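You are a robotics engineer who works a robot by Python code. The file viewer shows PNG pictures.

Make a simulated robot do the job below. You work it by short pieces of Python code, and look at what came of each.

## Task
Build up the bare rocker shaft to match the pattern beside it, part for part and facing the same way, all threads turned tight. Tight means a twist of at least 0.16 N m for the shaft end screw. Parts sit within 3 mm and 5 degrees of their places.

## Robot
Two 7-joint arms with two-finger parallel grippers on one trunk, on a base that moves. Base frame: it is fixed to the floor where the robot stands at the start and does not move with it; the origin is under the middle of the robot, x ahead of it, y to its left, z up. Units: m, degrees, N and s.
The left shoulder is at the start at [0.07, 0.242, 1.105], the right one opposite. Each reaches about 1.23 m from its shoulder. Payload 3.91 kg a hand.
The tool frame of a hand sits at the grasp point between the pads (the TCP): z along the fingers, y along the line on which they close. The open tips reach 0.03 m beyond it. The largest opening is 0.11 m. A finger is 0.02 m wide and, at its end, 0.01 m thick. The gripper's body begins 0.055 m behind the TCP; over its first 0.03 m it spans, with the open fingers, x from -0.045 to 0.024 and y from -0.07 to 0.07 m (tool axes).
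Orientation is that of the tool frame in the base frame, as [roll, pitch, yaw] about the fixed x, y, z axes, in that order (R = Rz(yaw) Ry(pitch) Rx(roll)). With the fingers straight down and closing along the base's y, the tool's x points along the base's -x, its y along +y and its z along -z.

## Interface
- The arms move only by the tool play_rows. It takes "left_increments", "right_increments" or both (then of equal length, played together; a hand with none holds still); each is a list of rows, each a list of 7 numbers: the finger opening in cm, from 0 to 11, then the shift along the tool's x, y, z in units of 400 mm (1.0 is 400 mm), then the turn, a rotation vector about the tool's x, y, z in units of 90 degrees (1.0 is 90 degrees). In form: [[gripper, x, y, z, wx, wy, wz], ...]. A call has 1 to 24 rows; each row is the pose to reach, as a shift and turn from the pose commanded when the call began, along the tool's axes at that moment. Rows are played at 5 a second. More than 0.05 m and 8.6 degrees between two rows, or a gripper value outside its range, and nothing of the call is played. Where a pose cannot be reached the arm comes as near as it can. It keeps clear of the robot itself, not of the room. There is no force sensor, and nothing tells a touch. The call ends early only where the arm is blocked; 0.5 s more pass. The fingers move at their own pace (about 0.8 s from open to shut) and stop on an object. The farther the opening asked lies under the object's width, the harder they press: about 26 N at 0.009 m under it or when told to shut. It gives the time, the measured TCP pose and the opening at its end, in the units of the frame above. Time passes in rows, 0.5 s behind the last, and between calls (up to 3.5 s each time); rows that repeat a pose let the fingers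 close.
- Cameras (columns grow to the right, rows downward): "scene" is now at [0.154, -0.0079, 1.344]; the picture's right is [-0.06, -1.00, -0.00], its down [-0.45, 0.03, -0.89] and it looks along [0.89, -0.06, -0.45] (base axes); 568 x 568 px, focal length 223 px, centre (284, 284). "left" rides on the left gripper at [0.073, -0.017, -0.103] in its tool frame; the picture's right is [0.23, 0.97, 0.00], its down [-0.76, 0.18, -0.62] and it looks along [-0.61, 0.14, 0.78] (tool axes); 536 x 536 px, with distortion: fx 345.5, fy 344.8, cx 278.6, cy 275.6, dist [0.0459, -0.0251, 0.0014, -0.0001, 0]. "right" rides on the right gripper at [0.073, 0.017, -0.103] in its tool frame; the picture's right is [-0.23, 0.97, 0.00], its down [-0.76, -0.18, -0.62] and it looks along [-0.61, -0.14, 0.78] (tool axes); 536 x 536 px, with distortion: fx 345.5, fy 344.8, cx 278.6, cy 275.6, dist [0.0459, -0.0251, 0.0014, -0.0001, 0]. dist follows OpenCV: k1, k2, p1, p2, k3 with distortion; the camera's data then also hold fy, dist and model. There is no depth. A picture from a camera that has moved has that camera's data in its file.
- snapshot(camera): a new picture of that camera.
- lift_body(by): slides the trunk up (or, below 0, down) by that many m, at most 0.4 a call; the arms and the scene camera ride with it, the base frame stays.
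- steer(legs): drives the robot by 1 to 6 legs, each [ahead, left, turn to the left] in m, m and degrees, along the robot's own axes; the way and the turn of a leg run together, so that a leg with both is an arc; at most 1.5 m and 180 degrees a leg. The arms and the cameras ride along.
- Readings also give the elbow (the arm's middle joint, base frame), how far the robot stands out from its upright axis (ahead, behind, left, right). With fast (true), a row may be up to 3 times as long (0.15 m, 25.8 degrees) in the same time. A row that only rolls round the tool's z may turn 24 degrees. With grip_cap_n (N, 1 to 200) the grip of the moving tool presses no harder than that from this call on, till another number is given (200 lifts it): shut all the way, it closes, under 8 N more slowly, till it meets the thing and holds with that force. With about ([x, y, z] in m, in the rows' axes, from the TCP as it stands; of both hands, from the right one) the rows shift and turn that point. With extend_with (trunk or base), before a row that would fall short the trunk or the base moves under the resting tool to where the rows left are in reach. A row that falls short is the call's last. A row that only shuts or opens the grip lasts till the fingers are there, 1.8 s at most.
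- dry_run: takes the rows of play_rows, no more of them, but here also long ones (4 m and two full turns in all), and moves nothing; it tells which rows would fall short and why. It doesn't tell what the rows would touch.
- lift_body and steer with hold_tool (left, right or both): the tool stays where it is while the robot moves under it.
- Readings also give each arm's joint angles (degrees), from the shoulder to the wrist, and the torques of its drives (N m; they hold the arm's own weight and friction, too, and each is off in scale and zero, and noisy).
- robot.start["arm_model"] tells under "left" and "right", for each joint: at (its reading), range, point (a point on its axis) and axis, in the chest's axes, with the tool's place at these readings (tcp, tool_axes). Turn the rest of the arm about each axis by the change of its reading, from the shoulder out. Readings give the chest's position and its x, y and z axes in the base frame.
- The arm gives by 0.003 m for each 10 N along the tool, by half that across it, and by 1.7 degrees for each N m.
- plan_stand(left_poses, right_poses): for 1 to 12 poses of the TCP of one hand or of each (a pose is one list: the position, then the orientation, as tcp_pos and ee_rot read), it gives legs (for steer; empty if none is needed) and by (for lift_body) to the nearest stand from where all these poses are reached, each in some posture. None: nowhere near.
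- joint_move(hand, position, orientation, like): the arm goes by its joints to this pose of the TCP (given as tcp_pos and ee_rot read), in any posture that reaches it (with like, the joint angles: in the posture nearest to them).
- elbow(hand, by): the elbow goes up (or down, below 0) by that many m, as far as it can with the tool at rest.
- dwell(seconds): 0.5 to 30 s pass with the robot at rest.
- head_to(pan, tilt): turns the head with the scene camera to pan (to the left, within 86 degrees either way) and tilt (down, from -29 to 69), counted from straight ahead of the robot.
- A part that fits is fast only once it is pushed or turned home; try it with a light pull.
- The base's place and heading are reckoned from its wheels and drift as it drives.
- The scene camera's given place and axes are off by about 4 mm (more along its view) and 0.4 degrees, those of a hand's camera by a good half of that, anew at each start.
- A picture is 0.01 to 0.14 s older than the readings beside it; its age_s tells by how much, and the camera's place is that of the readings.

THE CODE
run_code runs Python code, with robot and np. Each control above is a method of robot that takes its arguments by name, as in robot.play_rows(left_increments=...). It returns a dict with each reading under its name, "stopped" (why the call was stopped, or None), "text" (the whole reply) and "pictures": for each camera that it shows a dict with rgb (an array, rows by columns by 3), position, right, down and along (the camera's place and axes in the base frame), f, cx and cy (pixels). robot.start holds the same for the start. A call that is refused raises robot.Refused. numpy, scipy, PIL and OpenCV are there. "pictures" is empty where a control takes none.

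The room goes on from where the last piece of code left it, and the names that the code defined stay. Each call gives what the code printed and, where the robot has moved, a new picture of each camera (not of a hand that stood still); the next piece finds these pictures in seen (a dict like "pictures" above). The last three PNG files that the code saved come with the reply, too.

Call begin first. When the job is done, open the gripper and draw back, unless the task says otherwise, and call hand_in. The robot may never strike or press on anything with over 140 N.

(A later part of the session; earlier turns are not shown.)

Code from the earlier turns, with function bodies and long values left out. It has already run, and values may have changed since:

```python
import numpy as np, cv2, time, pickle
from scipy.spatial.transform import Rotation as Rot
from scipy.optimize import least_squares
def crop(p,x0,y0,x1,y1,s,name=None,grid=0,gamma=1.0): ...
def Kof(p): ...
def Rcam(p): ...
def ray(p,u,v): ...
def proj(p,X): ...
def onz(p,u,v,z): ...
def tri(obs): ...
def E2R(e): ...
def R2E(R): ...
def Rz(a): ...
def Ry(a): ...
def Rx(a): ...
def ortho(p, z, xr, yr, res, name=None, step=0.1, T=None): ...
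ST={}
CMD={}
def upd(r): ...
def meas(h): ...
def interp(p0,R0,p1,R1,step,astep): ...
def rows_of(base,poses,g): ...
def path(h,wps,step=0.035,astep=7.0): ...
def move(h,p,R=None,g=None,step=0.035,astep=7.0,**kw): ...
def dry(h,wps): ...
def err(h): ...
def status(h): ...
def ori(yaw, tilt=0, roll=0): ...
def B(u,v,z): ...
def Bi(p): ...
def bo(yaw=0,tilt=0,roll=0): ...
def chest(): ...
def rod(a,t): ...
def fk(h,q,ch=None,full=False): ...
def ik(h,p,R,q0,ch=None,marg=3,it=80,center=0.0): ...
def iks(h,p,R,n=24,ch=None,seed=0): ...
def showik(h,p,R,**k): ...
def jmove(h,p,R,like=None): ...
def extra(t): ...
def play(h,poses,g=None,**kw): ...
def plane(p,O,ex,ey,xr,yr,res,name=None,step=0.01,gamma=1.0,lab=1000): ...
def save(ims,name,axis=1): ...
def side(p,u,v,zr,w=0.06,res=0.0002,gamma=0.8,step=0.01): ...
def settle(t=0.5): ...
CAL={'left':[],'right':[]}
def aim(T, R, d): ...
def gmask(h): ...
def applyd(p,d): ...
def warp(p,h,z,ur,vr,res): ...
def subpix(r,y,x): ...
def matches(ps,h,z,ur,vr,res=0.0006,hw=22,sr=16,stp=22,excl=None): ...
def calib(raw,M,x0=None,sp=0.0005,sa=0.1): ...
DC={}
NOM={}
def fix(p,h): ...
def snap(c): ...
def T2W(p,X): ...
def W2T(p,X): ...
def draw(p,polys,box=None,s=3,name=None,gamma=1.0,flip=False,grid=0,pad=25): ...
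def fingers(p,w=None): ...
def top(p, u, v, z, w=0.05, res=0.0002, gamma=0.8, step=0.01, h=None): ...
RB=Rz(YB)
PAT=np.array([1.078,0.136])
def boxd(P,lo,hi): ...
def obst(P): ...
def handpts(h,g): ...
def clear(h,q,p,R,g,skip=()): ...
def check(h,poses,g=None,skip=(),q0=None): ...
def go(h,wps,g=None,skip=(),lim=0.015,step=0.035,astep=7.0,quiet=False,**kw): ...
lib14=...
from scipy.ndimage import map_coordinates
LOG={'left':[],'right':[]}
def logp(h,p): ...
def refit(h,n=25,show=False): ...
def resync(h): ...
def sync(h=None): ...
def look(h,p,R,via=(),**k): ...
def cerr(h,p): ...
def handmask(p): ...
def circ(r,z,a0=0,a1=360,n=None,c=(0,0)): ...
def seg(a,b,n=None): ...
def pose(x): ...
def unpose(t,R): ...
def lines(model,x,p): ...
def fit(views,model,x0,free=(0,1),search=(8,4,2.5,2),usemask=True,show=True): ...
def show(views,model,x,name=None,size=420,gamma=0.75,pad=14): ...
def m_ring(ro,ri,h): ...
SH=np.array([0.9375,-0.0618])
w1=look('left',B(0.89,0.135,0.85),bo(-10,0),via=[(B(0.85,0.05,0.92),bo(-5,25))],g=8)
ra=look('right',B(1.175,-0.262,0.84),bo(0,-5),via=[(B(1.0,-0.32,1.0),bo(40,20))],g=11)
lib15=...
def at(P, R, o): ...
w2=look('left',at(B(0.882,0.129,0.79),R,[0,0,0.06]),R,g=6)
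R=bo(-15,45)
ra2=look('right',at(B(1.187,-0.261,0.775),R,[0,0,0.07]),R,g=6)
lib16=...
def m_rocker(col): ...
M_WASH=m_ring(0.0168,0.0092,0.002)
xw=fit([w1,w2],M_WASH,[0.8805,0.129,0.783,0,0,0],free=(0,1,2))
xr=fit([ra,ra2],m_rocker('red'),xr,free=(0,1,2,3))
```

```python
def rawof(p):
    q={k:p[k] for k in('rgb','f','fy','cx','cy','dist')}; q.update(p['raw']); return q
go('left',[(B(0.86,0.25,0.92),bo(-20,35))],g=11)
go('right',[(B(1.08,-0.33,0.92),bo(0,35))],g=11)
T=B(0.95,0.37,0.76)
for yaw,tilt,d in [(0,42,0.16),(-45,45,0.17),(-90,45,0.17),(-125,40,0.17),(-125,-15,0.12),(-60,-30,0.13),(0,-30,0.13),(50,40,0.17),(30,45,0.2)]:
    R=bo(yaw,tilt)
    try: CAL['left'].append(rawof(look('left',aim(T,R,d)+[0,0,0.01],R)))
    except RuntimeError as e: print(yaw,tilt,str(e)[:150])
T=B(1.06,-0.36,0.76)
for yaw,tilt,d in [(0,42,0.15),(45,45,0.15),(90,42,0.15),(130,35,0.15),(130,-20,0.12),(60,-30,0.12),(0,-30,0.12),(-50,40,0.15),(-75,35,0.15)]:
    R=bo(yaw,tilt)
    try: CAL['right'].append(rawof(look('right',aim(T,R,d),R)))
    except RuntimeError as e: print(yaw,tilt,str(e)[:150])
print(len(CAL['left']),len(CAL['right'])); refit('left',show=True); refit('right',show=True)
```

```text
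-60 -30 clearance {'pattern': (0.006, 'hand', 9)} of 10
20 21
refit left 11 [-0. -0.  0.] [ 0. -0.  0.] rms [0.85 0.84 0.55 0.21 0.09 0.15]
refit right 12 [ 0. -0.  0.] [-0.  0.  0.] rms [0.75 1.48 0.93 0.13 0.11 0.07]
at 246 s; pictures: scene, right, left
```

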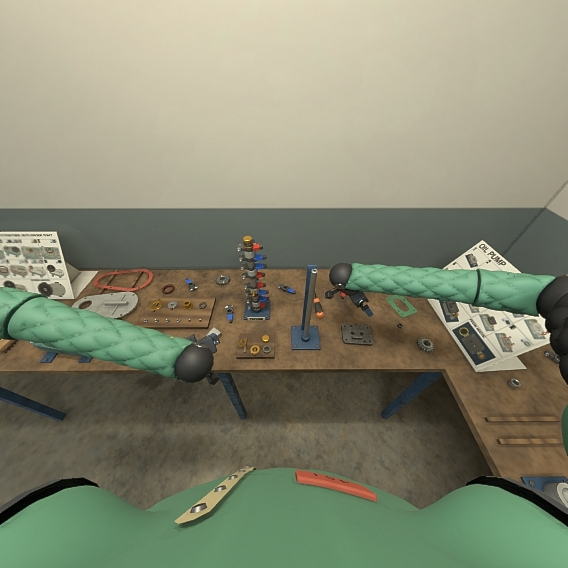

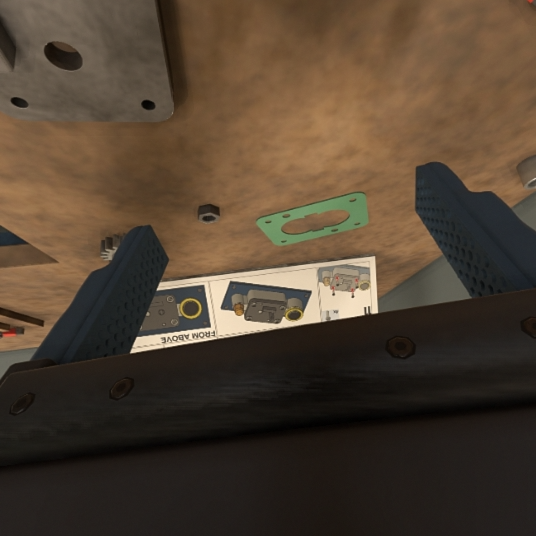

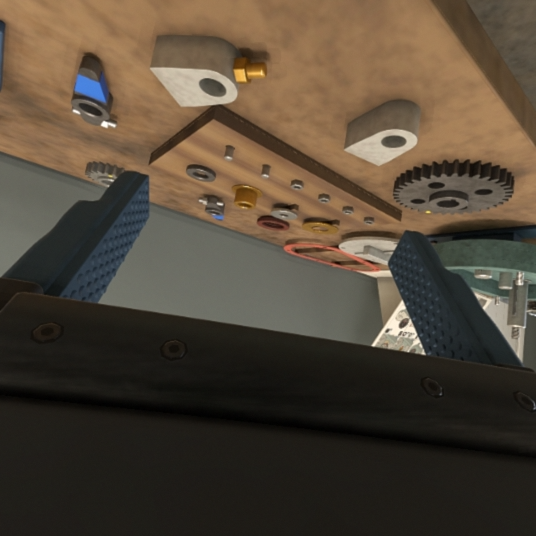

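```python
def calib2(raw,grp,M,x0,sp=0.0006,sa=0.08):
    n=len(raw);I=np.array([m[0] for m in M]);J=np.array([m[1] for m in M]);A=np.array([m[2] for m in M]);Bq=np.array([m[3] for m in M])
    R0=np.array([Rcam(p) for p in raw]);P0=np.array([p['position'] for p in raw]); c=P0.mean(0); grp=np.array(grp)[:,None]
    def poses(x):
        d=x[:6];e=x[10:].reshape(n,6); G=Rot.from_rotvec(grp*np.array([0,0,x[9]])).as_matrix()
        R=G@Rot.from_rotvec(e[:,3:]).as_matrix()@R0@Rot.from_rotvec(d[3:]).as_matrix(); P=P0+R0@d[:3]+e[:,:3]
        return R,np.einsum('nij,nj->ni',G,P-c)+c+grp*np.array([x[7],x[8],0])
    def f(x):
        d=x[:6];z=x[6];e=x[10:].reshape(n,6); R,P=poses(x)
        def hit(K,D):
            w=np.einsum('nij,nj->ni',R[K],D); return (P[K]+w*((z-P[K,2])/w[:,2])[:,None])[:,:2]
        r=(hit(I,A)-hit(J,Bq)).ravel()/0.0004
        r=np.sign(r)*np.sqrt(np.log1p(r*r))*0.5
        return np.r_[r,(e[:,:3]/sp).ravel(),(e[:,3:]/np.radians(sa)).ravel(),d[:3]/0.003,d[3:]/np.radians(0.3),x[7:10]/0.01]
    s=least_squares(f,x0,x_scale=0.001,max_nfev=25)
    C=np.linalg.inv(s.jac.T@s.jac); R,P=poses(s.x); ps=[]
    for p,r_,t in zip(raw,R,P):
        q=dict(p);q['position']=t;q['right'],q['down'],q['along']=r_.T;ps.append(q)
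    return s.x,np.sqrt(np.diag(C)),np.median(np.abs(s.fun[:2*len(M)]))*2*0.4,ps
DC0=dict(DC); DC2={}; t0=time.time()
for h,ur,vr,ex in [('left',(0.82,1.02),(0.17,0.62),lambda u,v:u>0.97 and v>0.31),('right',(0.88,1.25),(-0.62,-0.14),None)]:
    raw=CAL[h]; grp=[0]*12+[1]*(len(raw)-12); ps=[applyd(p,DC[h]) for p in raw]; z=0.7596
    x=np.zeros(10+6*len(raw)); x[:6]=DC[h]; x[6]=z
    for it in range(2):
        M=matches(ps,h,z,ur,vr,excl=ex,hw=18,stp=24 if h=='left' else 44,sr=14 if it==0 else 6)
        x,sd,res,ps=calib2(raw,grp,M,x); z=x[6]
        print(h,len(M),'d mm',x[:3]*1000,sd[:3]*1000,'deg',np.degrees(x[3:6]),np.degrees(sd[3:6]),'z',z,sd[6],'grp',x[7:10],'res',res,time.time()-t0)
    e=x[10:].reshape(-1,6); print(np.c_[e[:,:3]@RB*1000,np.degrees(e[:,3:]@RB)].round(2)[12:],e.std(0))
    DC2[h]=x[:6]
```

```text
left 6906 d mm [-0.9507 -1.9926  1.2556] [0.2751 0.5875 1.1341] deg [0.0209 0.2914 0.0516] [0.0293 0.0575 0.0359] z 0.760135537059753 0.00038329195717450395 grp [0.0019 0.001  0.0002] res 0.15496668455487692 25.531638145446777
left 6366 d mm [-1.0523 -1.8374  0.7083] [0.2851 0.5902 1.1416] deg [-0.0002  0.3334  0.0387] [0.0301 0.0603 0.0368] z 0.7601341038144296 0.0003845877266804187 grp [0.002  0.0009 0.0001] res 0.15640508999131852 39.0647988319397
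[[ 0.2   0.1  -0.63 -0.06  0.    0.  ]
 [ 0.98 -0.28 -0.1  -0.08 -0.12  0.03]
 [-0.89 -0.27 -0.78  0.09  0.02  0.01]
 [-0.62  0.44  0.29  0.05 -0.03 -0.04]
 [ 0.1  -0.06  1.24  0.06  0.02  0.01]
 [ 0.76 -0.53 -0.31 -0.01 -0.03 -0.03]
 [-0.17 -0.44 -0.43  0.03 -0.03 -0.03]
 [-0.35  1.02 -0.65 -0.01  0.09  0.04]] [0.0005 0.0004 0.0006 0.0008 0.0008 0.0005]
right 8371 d mm [-0.4974 -0.4579  4.1854] [0.2187 0.5226 1.066 ] deg [-0.2573 -0.0122  0.1213] [0.0223 0.0445 0.0333] z 0.7603805533363608 0.0003542574931417797 grp [ 0.0006 -0.0001 -0.0003] res 0.10703834132383619 67.249107837677
right 8759 d mm [-0.5074 -0.5279  4.2931] [0.2151 0.5211 1.0639] deg [-0.2548 -0.0113  0.12  ] [0.022  0.0433 0.033 ] z 0.7603451865675711 0.0003529674073449307 grp [ 0.0006 -0.     -0.0002] res 0.10026506766712871 88.16493558883667
[[-0.25  0.75 -0.23  0.09 -0.08 -0.  ]
 [ 1.05  0.12  1.17  0.02 -0.08 -0.01]
 [-0.1  -0.45 -0.26 -0.04  0.03 -0.01]
 [-0.07 -0.72 -0.65  0.02 -0.06  0.01]
 [-0.76  0.58  0.32  0.03  0.04  0.  ]
 [ 0.05  1.    0.88  0.01 -0.05  0.04]
 [ 0.06 -1.31  0.34 -0.08 -0.02  0.02]
 [ 0.62 -0.05  0.26  0.03 -0.   -0.01]
 [-0.6   0.07  0.53 -0.14 -0.02  0.02]] [0.0005 0.0005 0.0006 0.0009 0.0007 0.0006]
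at 246 s; pictures: none, as the robot has not moved
```

```python
DC.update(DC2)
lib17=r'''
def fix(p,h,avg=False):
    R=Rcam(p)@NOM[h][1].T; t=np.array(p['position'])-R@NOM[h][0]; raw={k:p[k] for k in('position','right','down','along')}
    if avg:
        t2,R2=meas(h)
        if np.linalg.norm(t2-t)<0.004:
            t=(t+t2)/2; R=Rot.from_rotvec(0.4*Rot.from_matrix(R2@R.T).as_rotvec()).as_matrix()@R
    q=dict(p); q['position']=t+R@NOM[h][0]; q['right'],q['down'],q['along']=(R@NOM[h][1]).T
    q=applyd(q,DC[h]); q['tcp']=(t,R); q['hand']=h; q['raw']=raw
    return q
def snap(c):
    p=dict(robot.snapshot(camera=c)['pictures'][c])
    if c!='scene': p=fix(p,c,True); p['w']=ST.get(c+'_grip_width')
    return p
def hold(h,n=3,g=None,**kw): return play(h,[CMD[h]]*n,g,**kw)
def grip(h,g,n=4,**kw):
    hold(h,n,g,**kw); return ST[h+'_grip_width']
'''
open('lib.py','a').write(lib17); exec(lib17)
go('right',[(B(1.0,-0.30,1.0),bo(30,30))])
w3=look('left',B(0.895,0.15,0.84),bo(-60,-5),via=[(B(0.87,0.2,0.9),bo(-30,10))],g=9)
R=bo(-35,45); w4=look('left',at(B(0.882,0.129,0.784),R,[0.006,0,0.062]),R,g=5); print(cerr('left',w4))
w1,w2=[dict(fix(rawof(p),'left'),w=p['w']) for p in(w1,w2)]
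xw=fit([w1,w2,w3,w4],M_WASH,[0.881,0.130,0.7835,0,0,0],free=(0,1,2))
show([w1,w2,w3,w4],M_WASH,xw,'a.png',size=320)
```

```text
(array([-0.1, -0.2,  0.2]), array([ 0.05, -0.01,  0.01]))
fit [881.7 130.4 783.6   0.    0.    0. ] res px 0.43 n 384
at 256 s; pictures: scene, right, left, a.png
```

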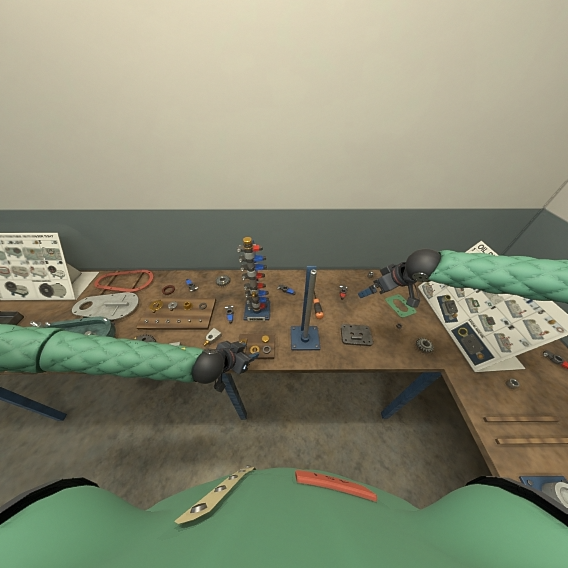

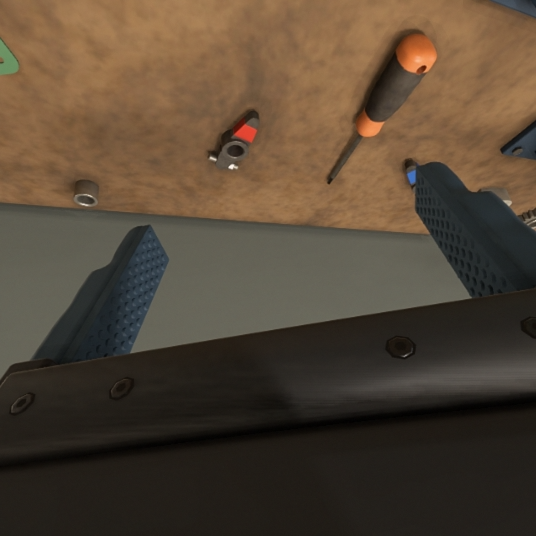

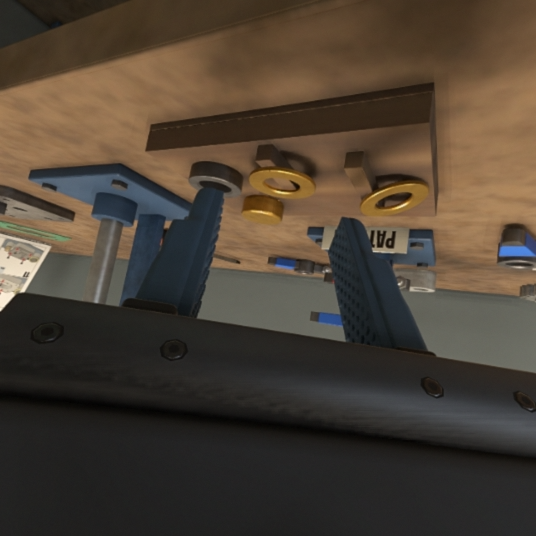

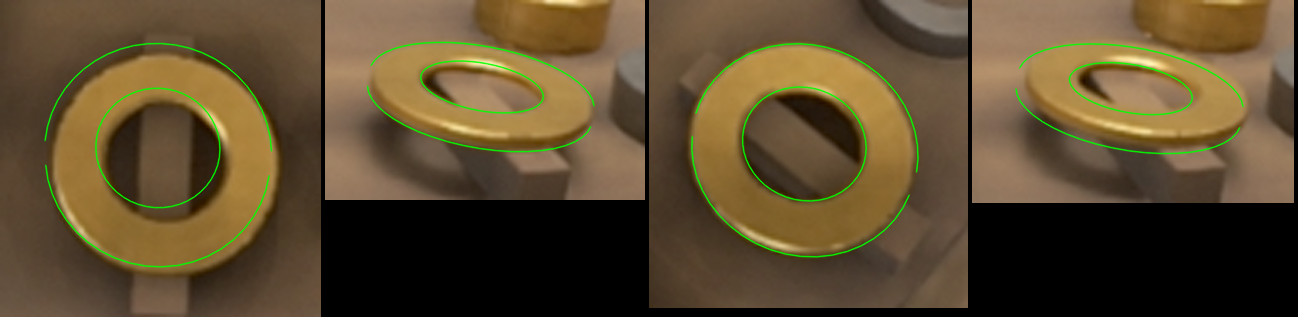

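```python
M_WASH=m_ring(0.0165,0.0092,0.002)
xw=fit([w2,w3,w4],M_WASH,xw,free=(0,1,2))
OW=np.array([0.0065,0,0.0268]); R=bo(-35,45); Pw=B(xw[0],xw[1],xw[2]+0.001)
move('left',at(Pw+[0,0,0.02],R,OW),R,g=4.0,step=0.01); hold('left',2)
move('left',at(Pw,R,OW),R,step=0.005); settle(); g1=snap('left'); print(cerr('left',g1))
save([crop(g1,170,130,390,290,5,gamma=0.7)[::-1,::-1].copy()],'a.png')
xg=fit([g1],M_WASH,xw,free=(0,1,2)); print(W2T(g1,pose(xg)[0])*1000)
```

```text
fit [881.9 130.5 783.6   0.    0.    0. ] res px 0.30 n 288
(array([-0.3,  0.7,  1.2]), array([0.21, 0.04, 0.06]))
fit [882.  129.6 784.    0.    0.    0. ] res px 0.22 n 47
[ 6.879  -1.1236 28.9965]
at 259 s; pictures: scene, left, a.png
```

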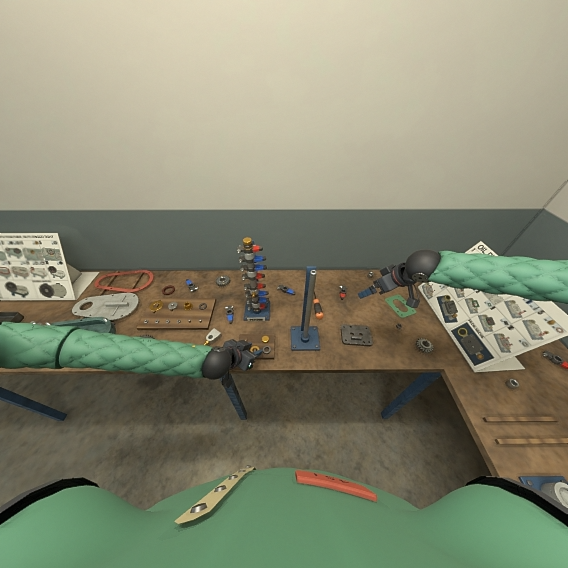

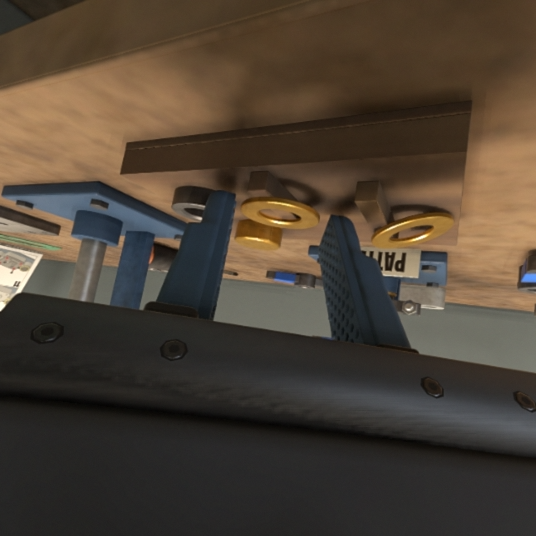

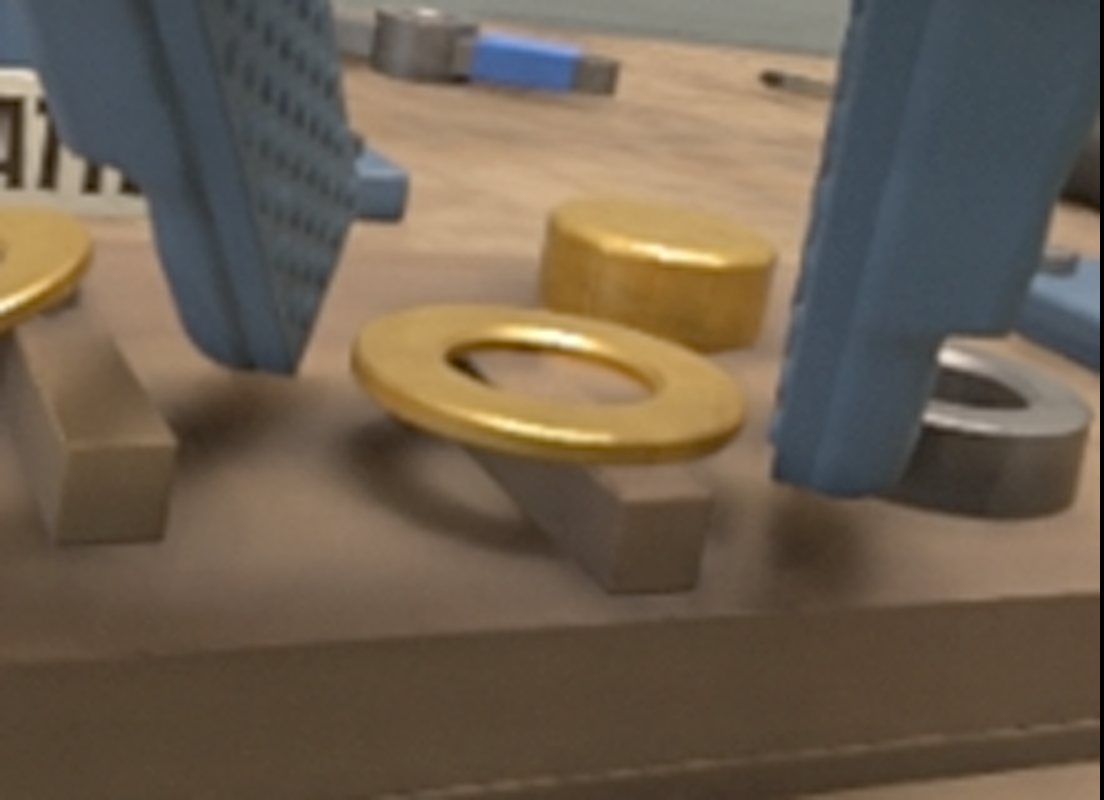

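```python
move('left',CMD['left'][0]+R@[0,-0.001,0]+[0,0,-0.0012],R,step=0.005); hold('left',1)
print(grip('left',0,6,grip_cap_n=15)); settle(); g2=snap('left')
move('left',CMD['left'][0]+[0,0,0.04],R,step=0.01); settle(); g3=snap('left'); print(ST['left_grip_width'])
save([crop(g,200,160,360,260,4,gamma=0.7)[::-1,::-1].copy() for g in(g2,g3)],'a.png')
xg=fit([g2],M_WASH,xw,free=(0,1,2,4,5)); print(W2T(g2,pose(xg)[0])*1000)
xg=fit([g3],M_WASH,xg+[0,0,0.04,0,0,0],free=(0,1,2,4,5)); print(W2T(g3,pose(xg)[0])*1000)
```

```text
0.0332
0.0332
fit [888.7 124.1 779.9   0.   -2.8   8.1] res px 0.17 n 40
[ 2.9403 -0.2404 35.1429]
fit [882.1 126.4 822.3   0.   -0.6   8.8] res px 0.18 n 31
[ 6.0504 -1.4809 29.1051]
at 264 s; pictures: scene, left, a.png
```

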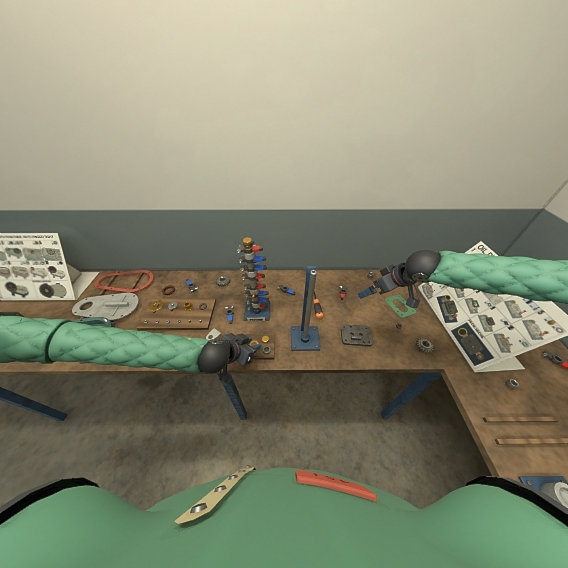

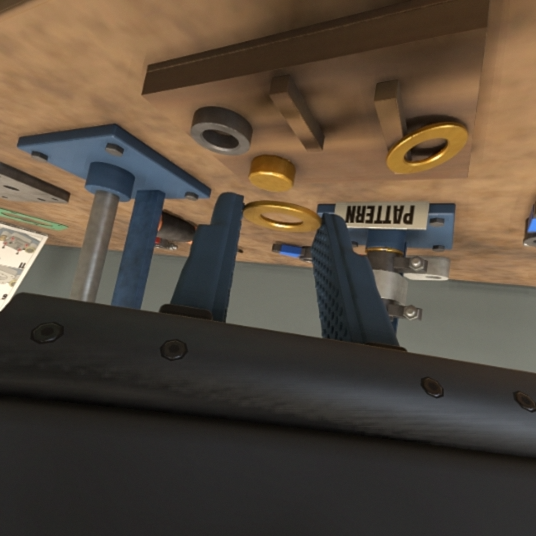

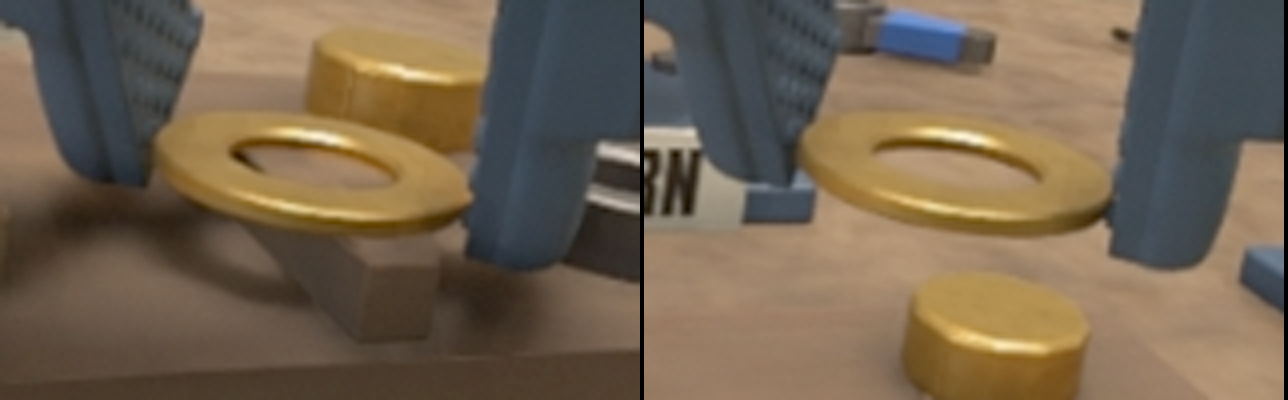

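```python
ZT=1.1285
lib18=r'''
def facev(p,heading,z,w=0.03,zr=(-0.025,0.03),res=0.0001,gamma=0.75,c=None):
    # upright view on the vertical plane through the shaft axis, square to the camera's ray
    c=SH if c is None else c
    return side(p,c[0],c[1],(z+zr[0],z+zr[1]),w=w,res=res,gamma=gamma,step=0.005)
'''
open('lib.py','a').write(lib18); exec(lib18)
OW=np.array([0.0062,0,0.0272])
R=bo(-15,45); Ph=B(SH[0],SH[1],ZT+0.009)
go('left',[(CMD['left'][0]+[0,0,0.15],None),(at(B(0.90,0.02,1.19),R,OW),R),(at(Ph+[0,0,0.03],R,OW),R)])
ob=look('right',B(SH[0]-0.035,SH[1]-0.125,1.165),bo(75,55)); 
move('left',at(Ph,R,OW),R,step=0.01); settle(); own=snap('left'); ob=snap('right'); logp('left',own); print(cerr('left',own))
save([facev(own,0,ZT),facev(ob,0,ZT)],'a.png')
```

```text
Traceback (most recent call last):
  File "code34", line 12, in <module>
    go('left',[(CMD['left'][0]+[0,0,0.15],None),(at(B(0.90,0.02,1.19),R,OW),R),(at(Ph+[0,0,0.03],R,OW),R)])
    ~~^^^^^^^^^^^^^^^^^^^^^^^^^^^^^^^^^^^^^^^^^^^^^^^^^^^^^^^^^^^^^^^^^^^^^^^^^^^^^^^^^^^^^^^^^^^^^^^^^^^^^
RuntimeError: left hand would fall short: row 4 (row 4: joint 4 at its end (1 is at the shoulder); short by 0.041 m and 3.0 degrees; another posture of the arm reaches the last pose; with extend_with the robot looks for a place from which the rows are in reach)
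at 264 s; pictures: scene
```

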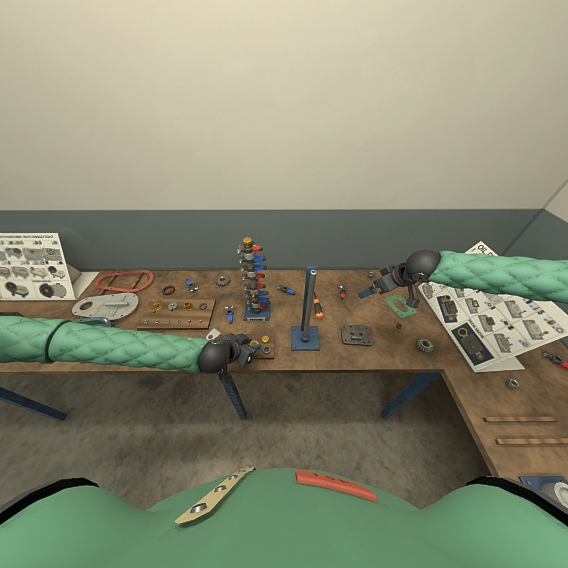

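```python
go('left',[(CMD['left'][0]+[0,0,0.07],None),(at(B(0.88,-0.05,0.93),R,OW),R),(at(B(0.885,-0.055,1.17),R,OW),R),(at(Ph+[0,0,0.03],R,OW),R)])
ob=look('right',B(SH[0]-0.035,SH[1]-0.125,1.165),bo(75,55)); 
move('left',at(Ph,R,OW),R,step=0.01); settle(); own=snap('left'); ob=snap('right'); logp('left',own); print(cerr('left',own)); status('left')
save([facev(own,0,ZT),facev(ob,0,ZT)],'a.png')
```

```text
near left {'shaft': (0.029, 'hand', 12)}
(array([0.8, 0. , 1.3]), array([-0.06, -0.06, -0.27]))
left tcp [0.9158 0.1325 1.1626] [-179.9, 45.1, 176.5] w 0.0332 err mm [0.3 0.5 1.5] deg [-0.08 -0.1  -0.37] 
  q [74.2, 25.4, -83.2, 133.2, 33.5, -97.4, 83.8] elbow [0.7729, 0.6379, 1.2235]
at 273 s; pictures: scene, right, left, a.png
```

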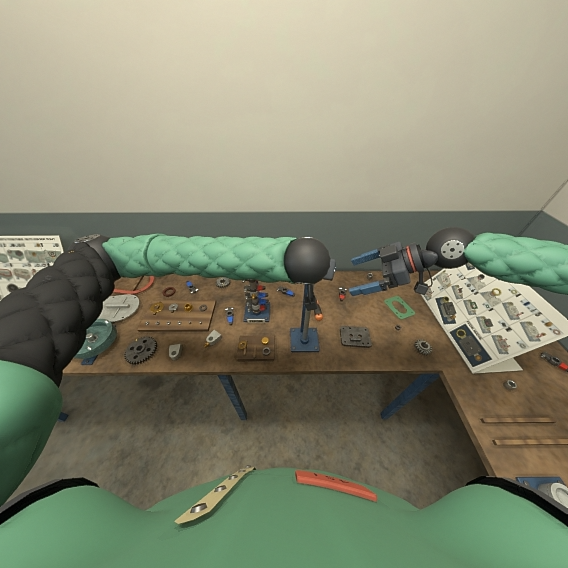

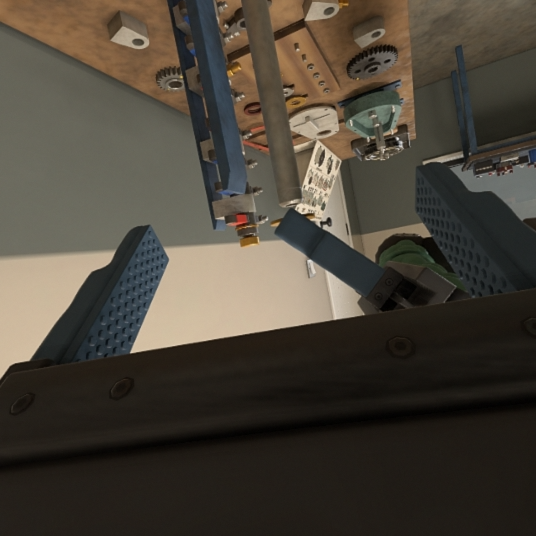

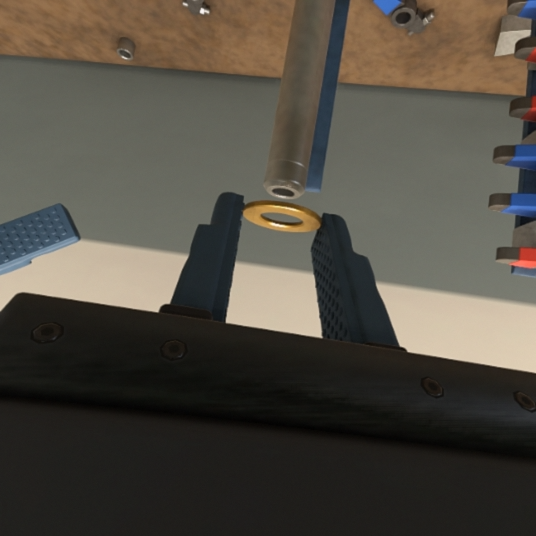

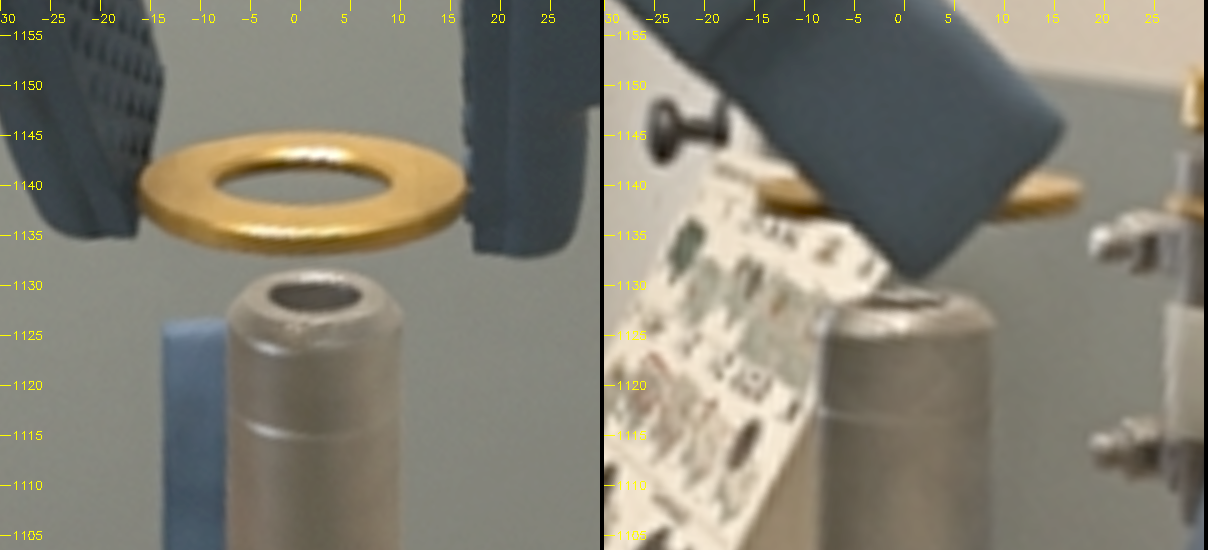

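```python
lib19=r'''
def exof(p,c=None):
    c=SH if c is None else c
    d=B(c[0],c[1],0)-p['position']; d[2]=0; d/=np.linalg.norm(d); return np.cross(d,[0,0,1.0])
def solve2(p1,d1,p2,d2):
    # d: wanted shift toward the picture's right, mm
    return np.r_[np.linalg.solve(np.array([exof(p1)[:2],exof(p2)[:2]]),np.array([d1,d2])/1000.0),0]
def shift(h,d,step=0.005,**kw): return move(h,CMD[h][0]+np.array(d,float),None,step=step,**kw)
'''
open('lib.py','a').write(lib19); exec(lib19)
d=solve2(own,1.2,ob,-1.05); print(Bi(d)*1000)
shift('left',d+[0,0,-0.005]); settle(); own=snap('left'); ob=snap('right'); print(cerr('left',own))
save([facev(own,0,ZT),facev(ob,0,ZT)],'a.png')
shift('left',[0,0,-0.022],step=0.002); settle(); own=snap('left'); ob=snap('right'); print(cerr('left',own),ST['left_grip_width'])
save([facev(own,0,ZT-0.01),facev(ob,0,ZT-0.01)],'b.png')
```

```text
[-1.4535 -1.0119  0.    ]
(array([-0.5, -0.4,  0.3]), array([-0.04, -0.01, -0.22]))
(array([0.9, 0.1, 0.8]), array([-0.06, -0.07, -0.22])) 0.0332
at 278 s; pictures: scene, left, a.png, b.png
```

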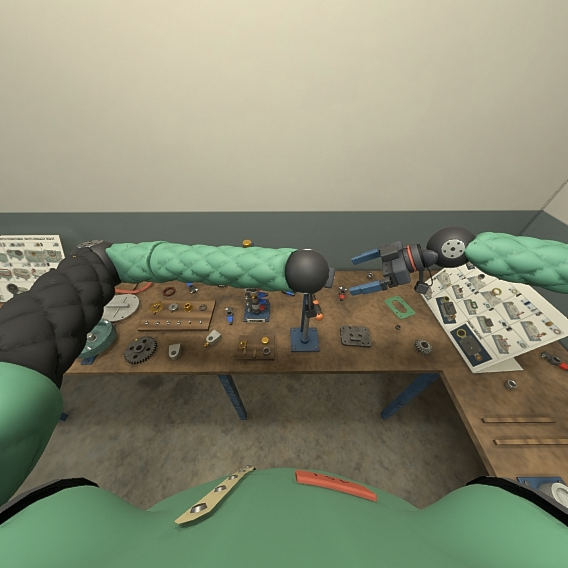

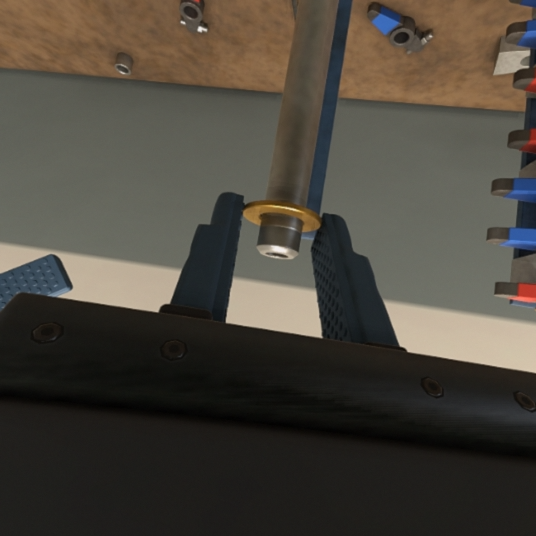

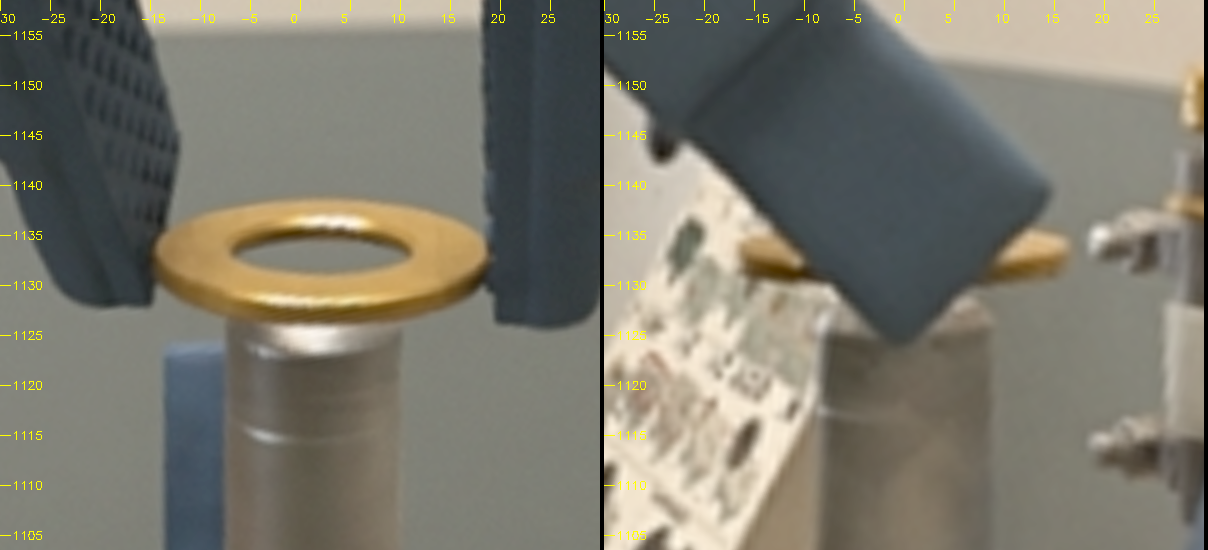

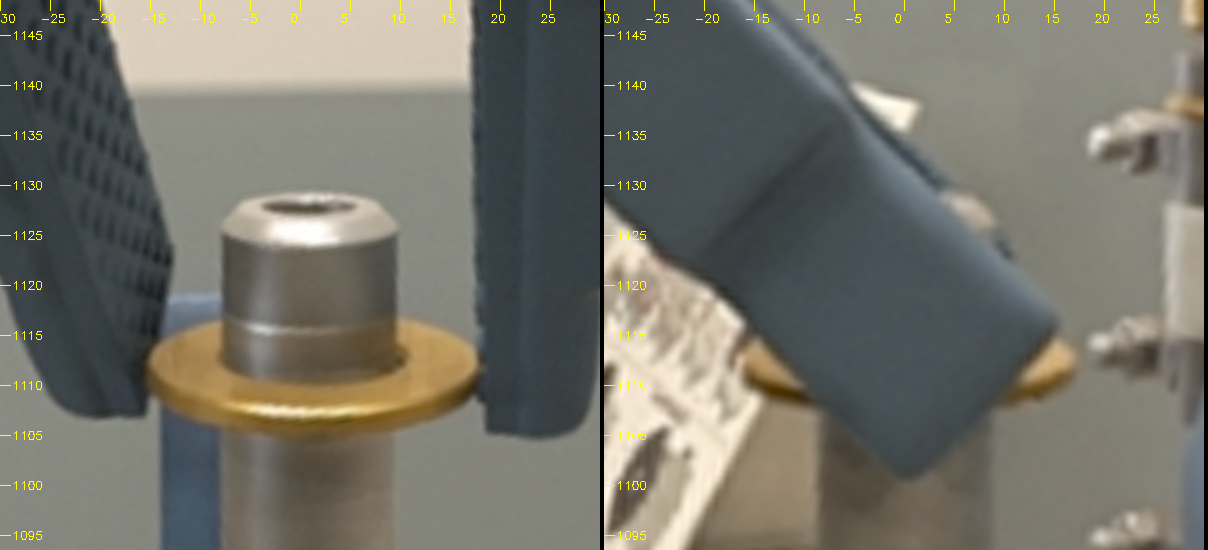

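```python
lib20=r'''
def inhand(p,box=(195,150,375,290),s=2.2): return crop(p,*box,s,gamma=0.7)[::-1,::-1].copy()
def descend(h,o,zs,step=0.01):
    ims=[]
    for z in zs:
        z0=(CMD[h][0]+CMD[h][1]@o)[2]
        shift(h,[0,0,z-z0],step=step); p=snap(h); e=cerr(h,p); print('z',round(z,4),e,ST[h+'_grip_width']); ims.append(inhand(p))
        if np.abs(e[0]).max()>3.5: print('LARGE ERROR, halted'); break
    return ims
'''
open('lib.py','a').write(lib20); exec(lib20)
shift('left',-0.0004*exof(own))
ims=descend('left',OW,[1.04,0.93,0.83])
save(ims,'a.png')
ob=look('right',B(SH[0]-0.035,SH[1]-0.125,0.86),bo(75,48)); own=snap('left')
save([facev(own,0,0.805,zr=(-0.03,0.04)),facev(ob,0,0.805,zr=(-0.03,0.04))],'b.png')
```

```text
z 1.04 (array([ 1. ,  0.5, -1.7]), array([-0.08,  0.04, -0.24])) 0.0332
z 0.93 (array([ 0.3, -0.7,  0.5]), array([-0.09, -0.05, -0.24])) 0.0332
z 0.83 (array([-0.3,  0.5,  0.9]), array([-0.03, -0.06, -0.24])) 0.0332
near right {'other': (0.026, 'hand', 5)}
at 289 s; pictures: scene, right, left, a.png, b.png
```

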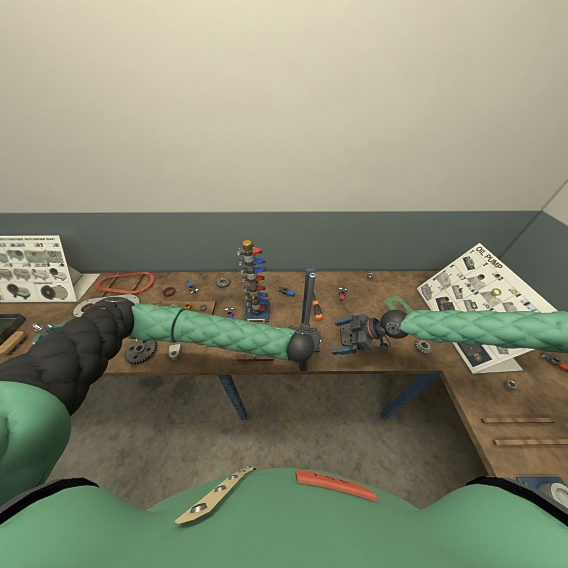

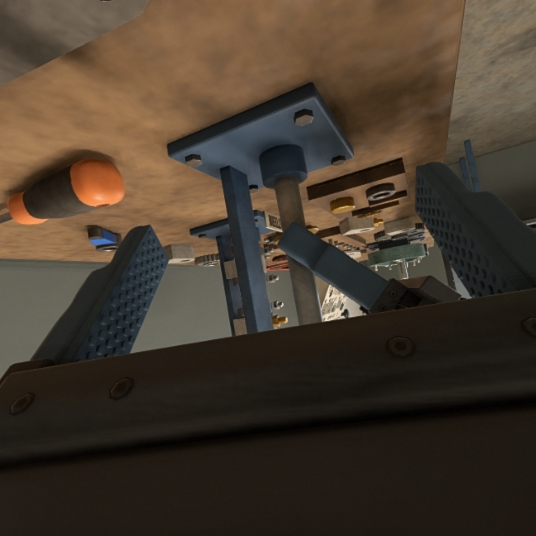

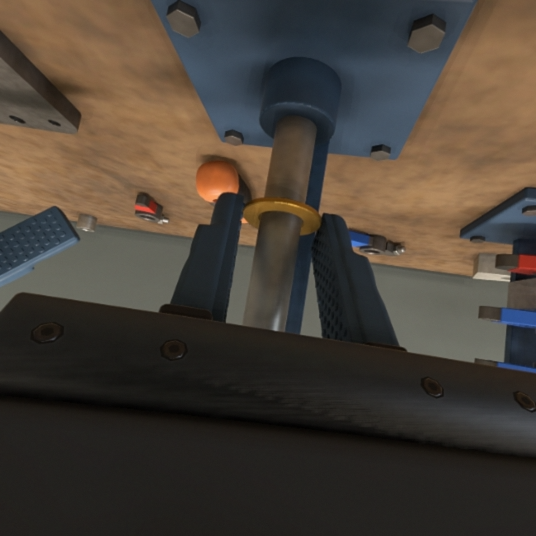

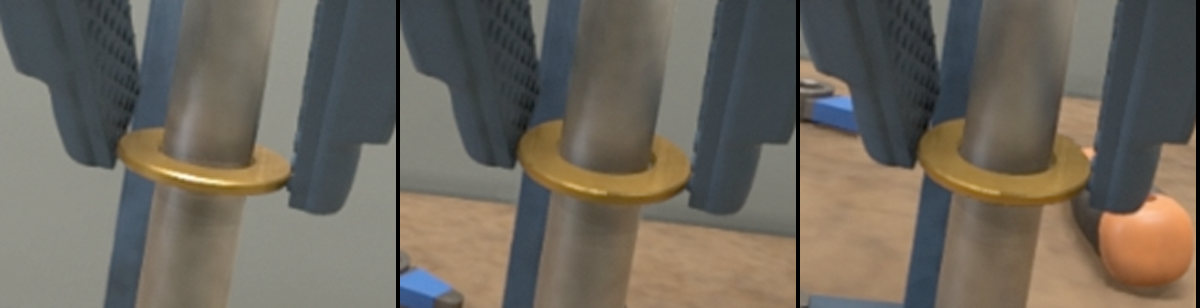

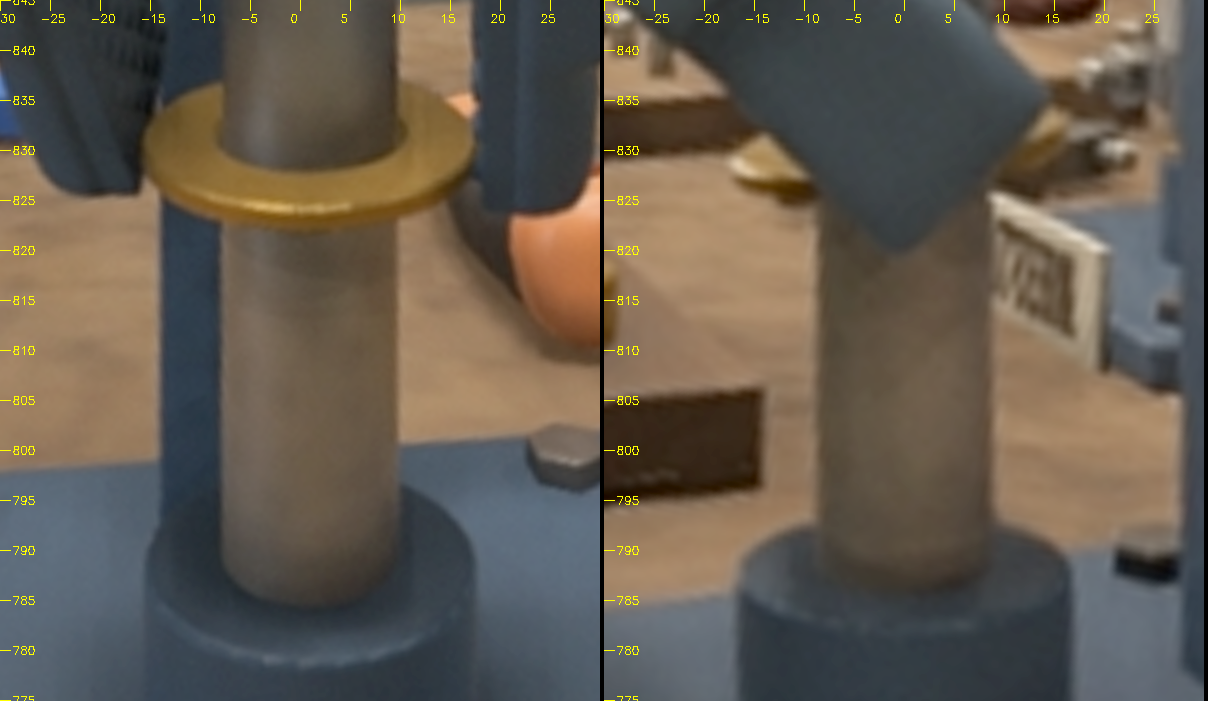

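```python
shift('left',[0,0,-0.0335],step=0.005); hold('left',1)
grip('left',4.6,3,grip_cap_n=200); 
shift('left',-0.04*CMD['left'][1][:,2],step=0.01); settle(); own=snap('left'); ob=snap('right')
save([facev(own,0,0.79),facev(ob,0,0.79)],'b.png')
```

```text
at 294 s; pictures: scene, left, b.png
```

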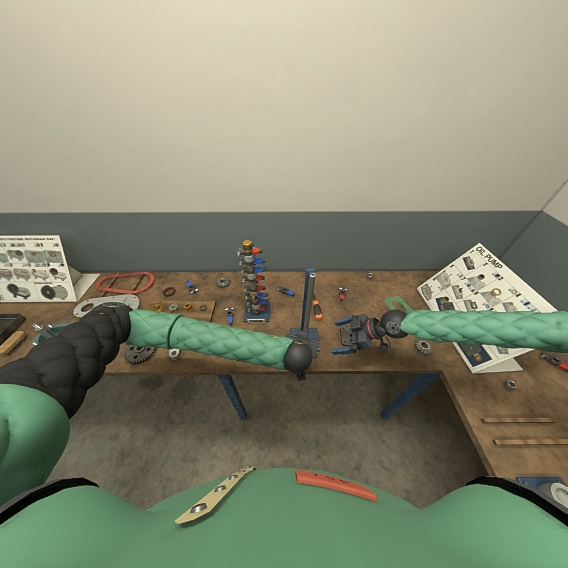

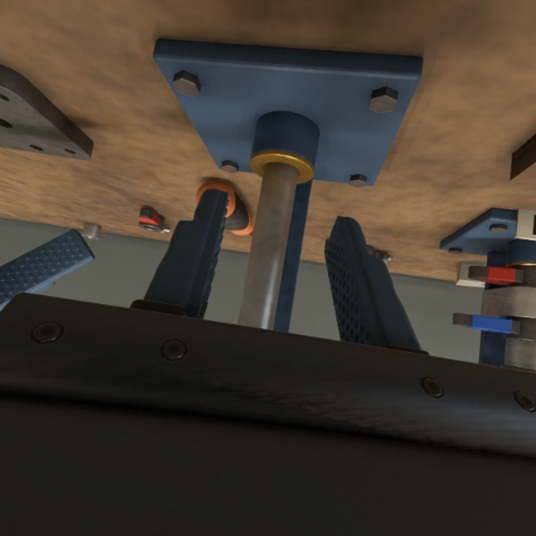

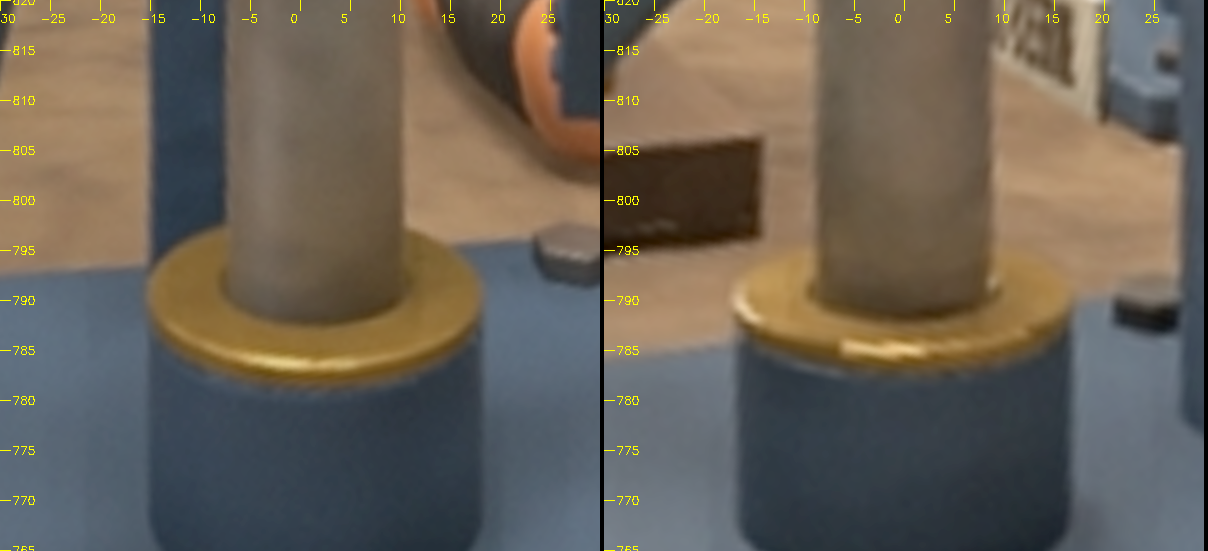

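```python
SH=np.array([0.9372,-0.0630])
P_,R_=own['tcp']; a=plane(own,P_+0.0105*R_[:,0],-R_[:,1],-R_[:,2],(-0.05,0.05),(-0.035,0.04),0.0001,step=0.005,gamma=0.5)
save(a,'a.png'); print(own['w'])
go('left',[(B(0.82,-0.02,0.90),bo(-10,45)),(B(0.83,0.30,0.92),bo(0,30))],skip=('shaft',))
PS=[look('right',B(1.085,-0.03,1.17),bo(90,50),via=[(B(0.95,-0.25,0.95),bo(80,48)),(B(1.085,-0.2,1.1),bo(90,50))],g=7)]
PS.append(look('right',B(1.085,-0.03,1.04),bo(90,50)))
PS.append(look('right',B(1.085,-0.03,0.90),bo(90,50)))
save([side(p,PAT[0],PAT[1]-0.03,zr,w=0.05,res=0.00025) for p,zr in zip(PS,[(1.0,1.16),(0.88,1.04),(0.75,0.91)])],'b.png')
```

```text
0.046
near right {'shaft': (0.03, 'hand', 3)}
near right {'shaft': (0.03, 'hand', 4)}
at 306 s; pictures: scene, right, left, a.png, b.png
```

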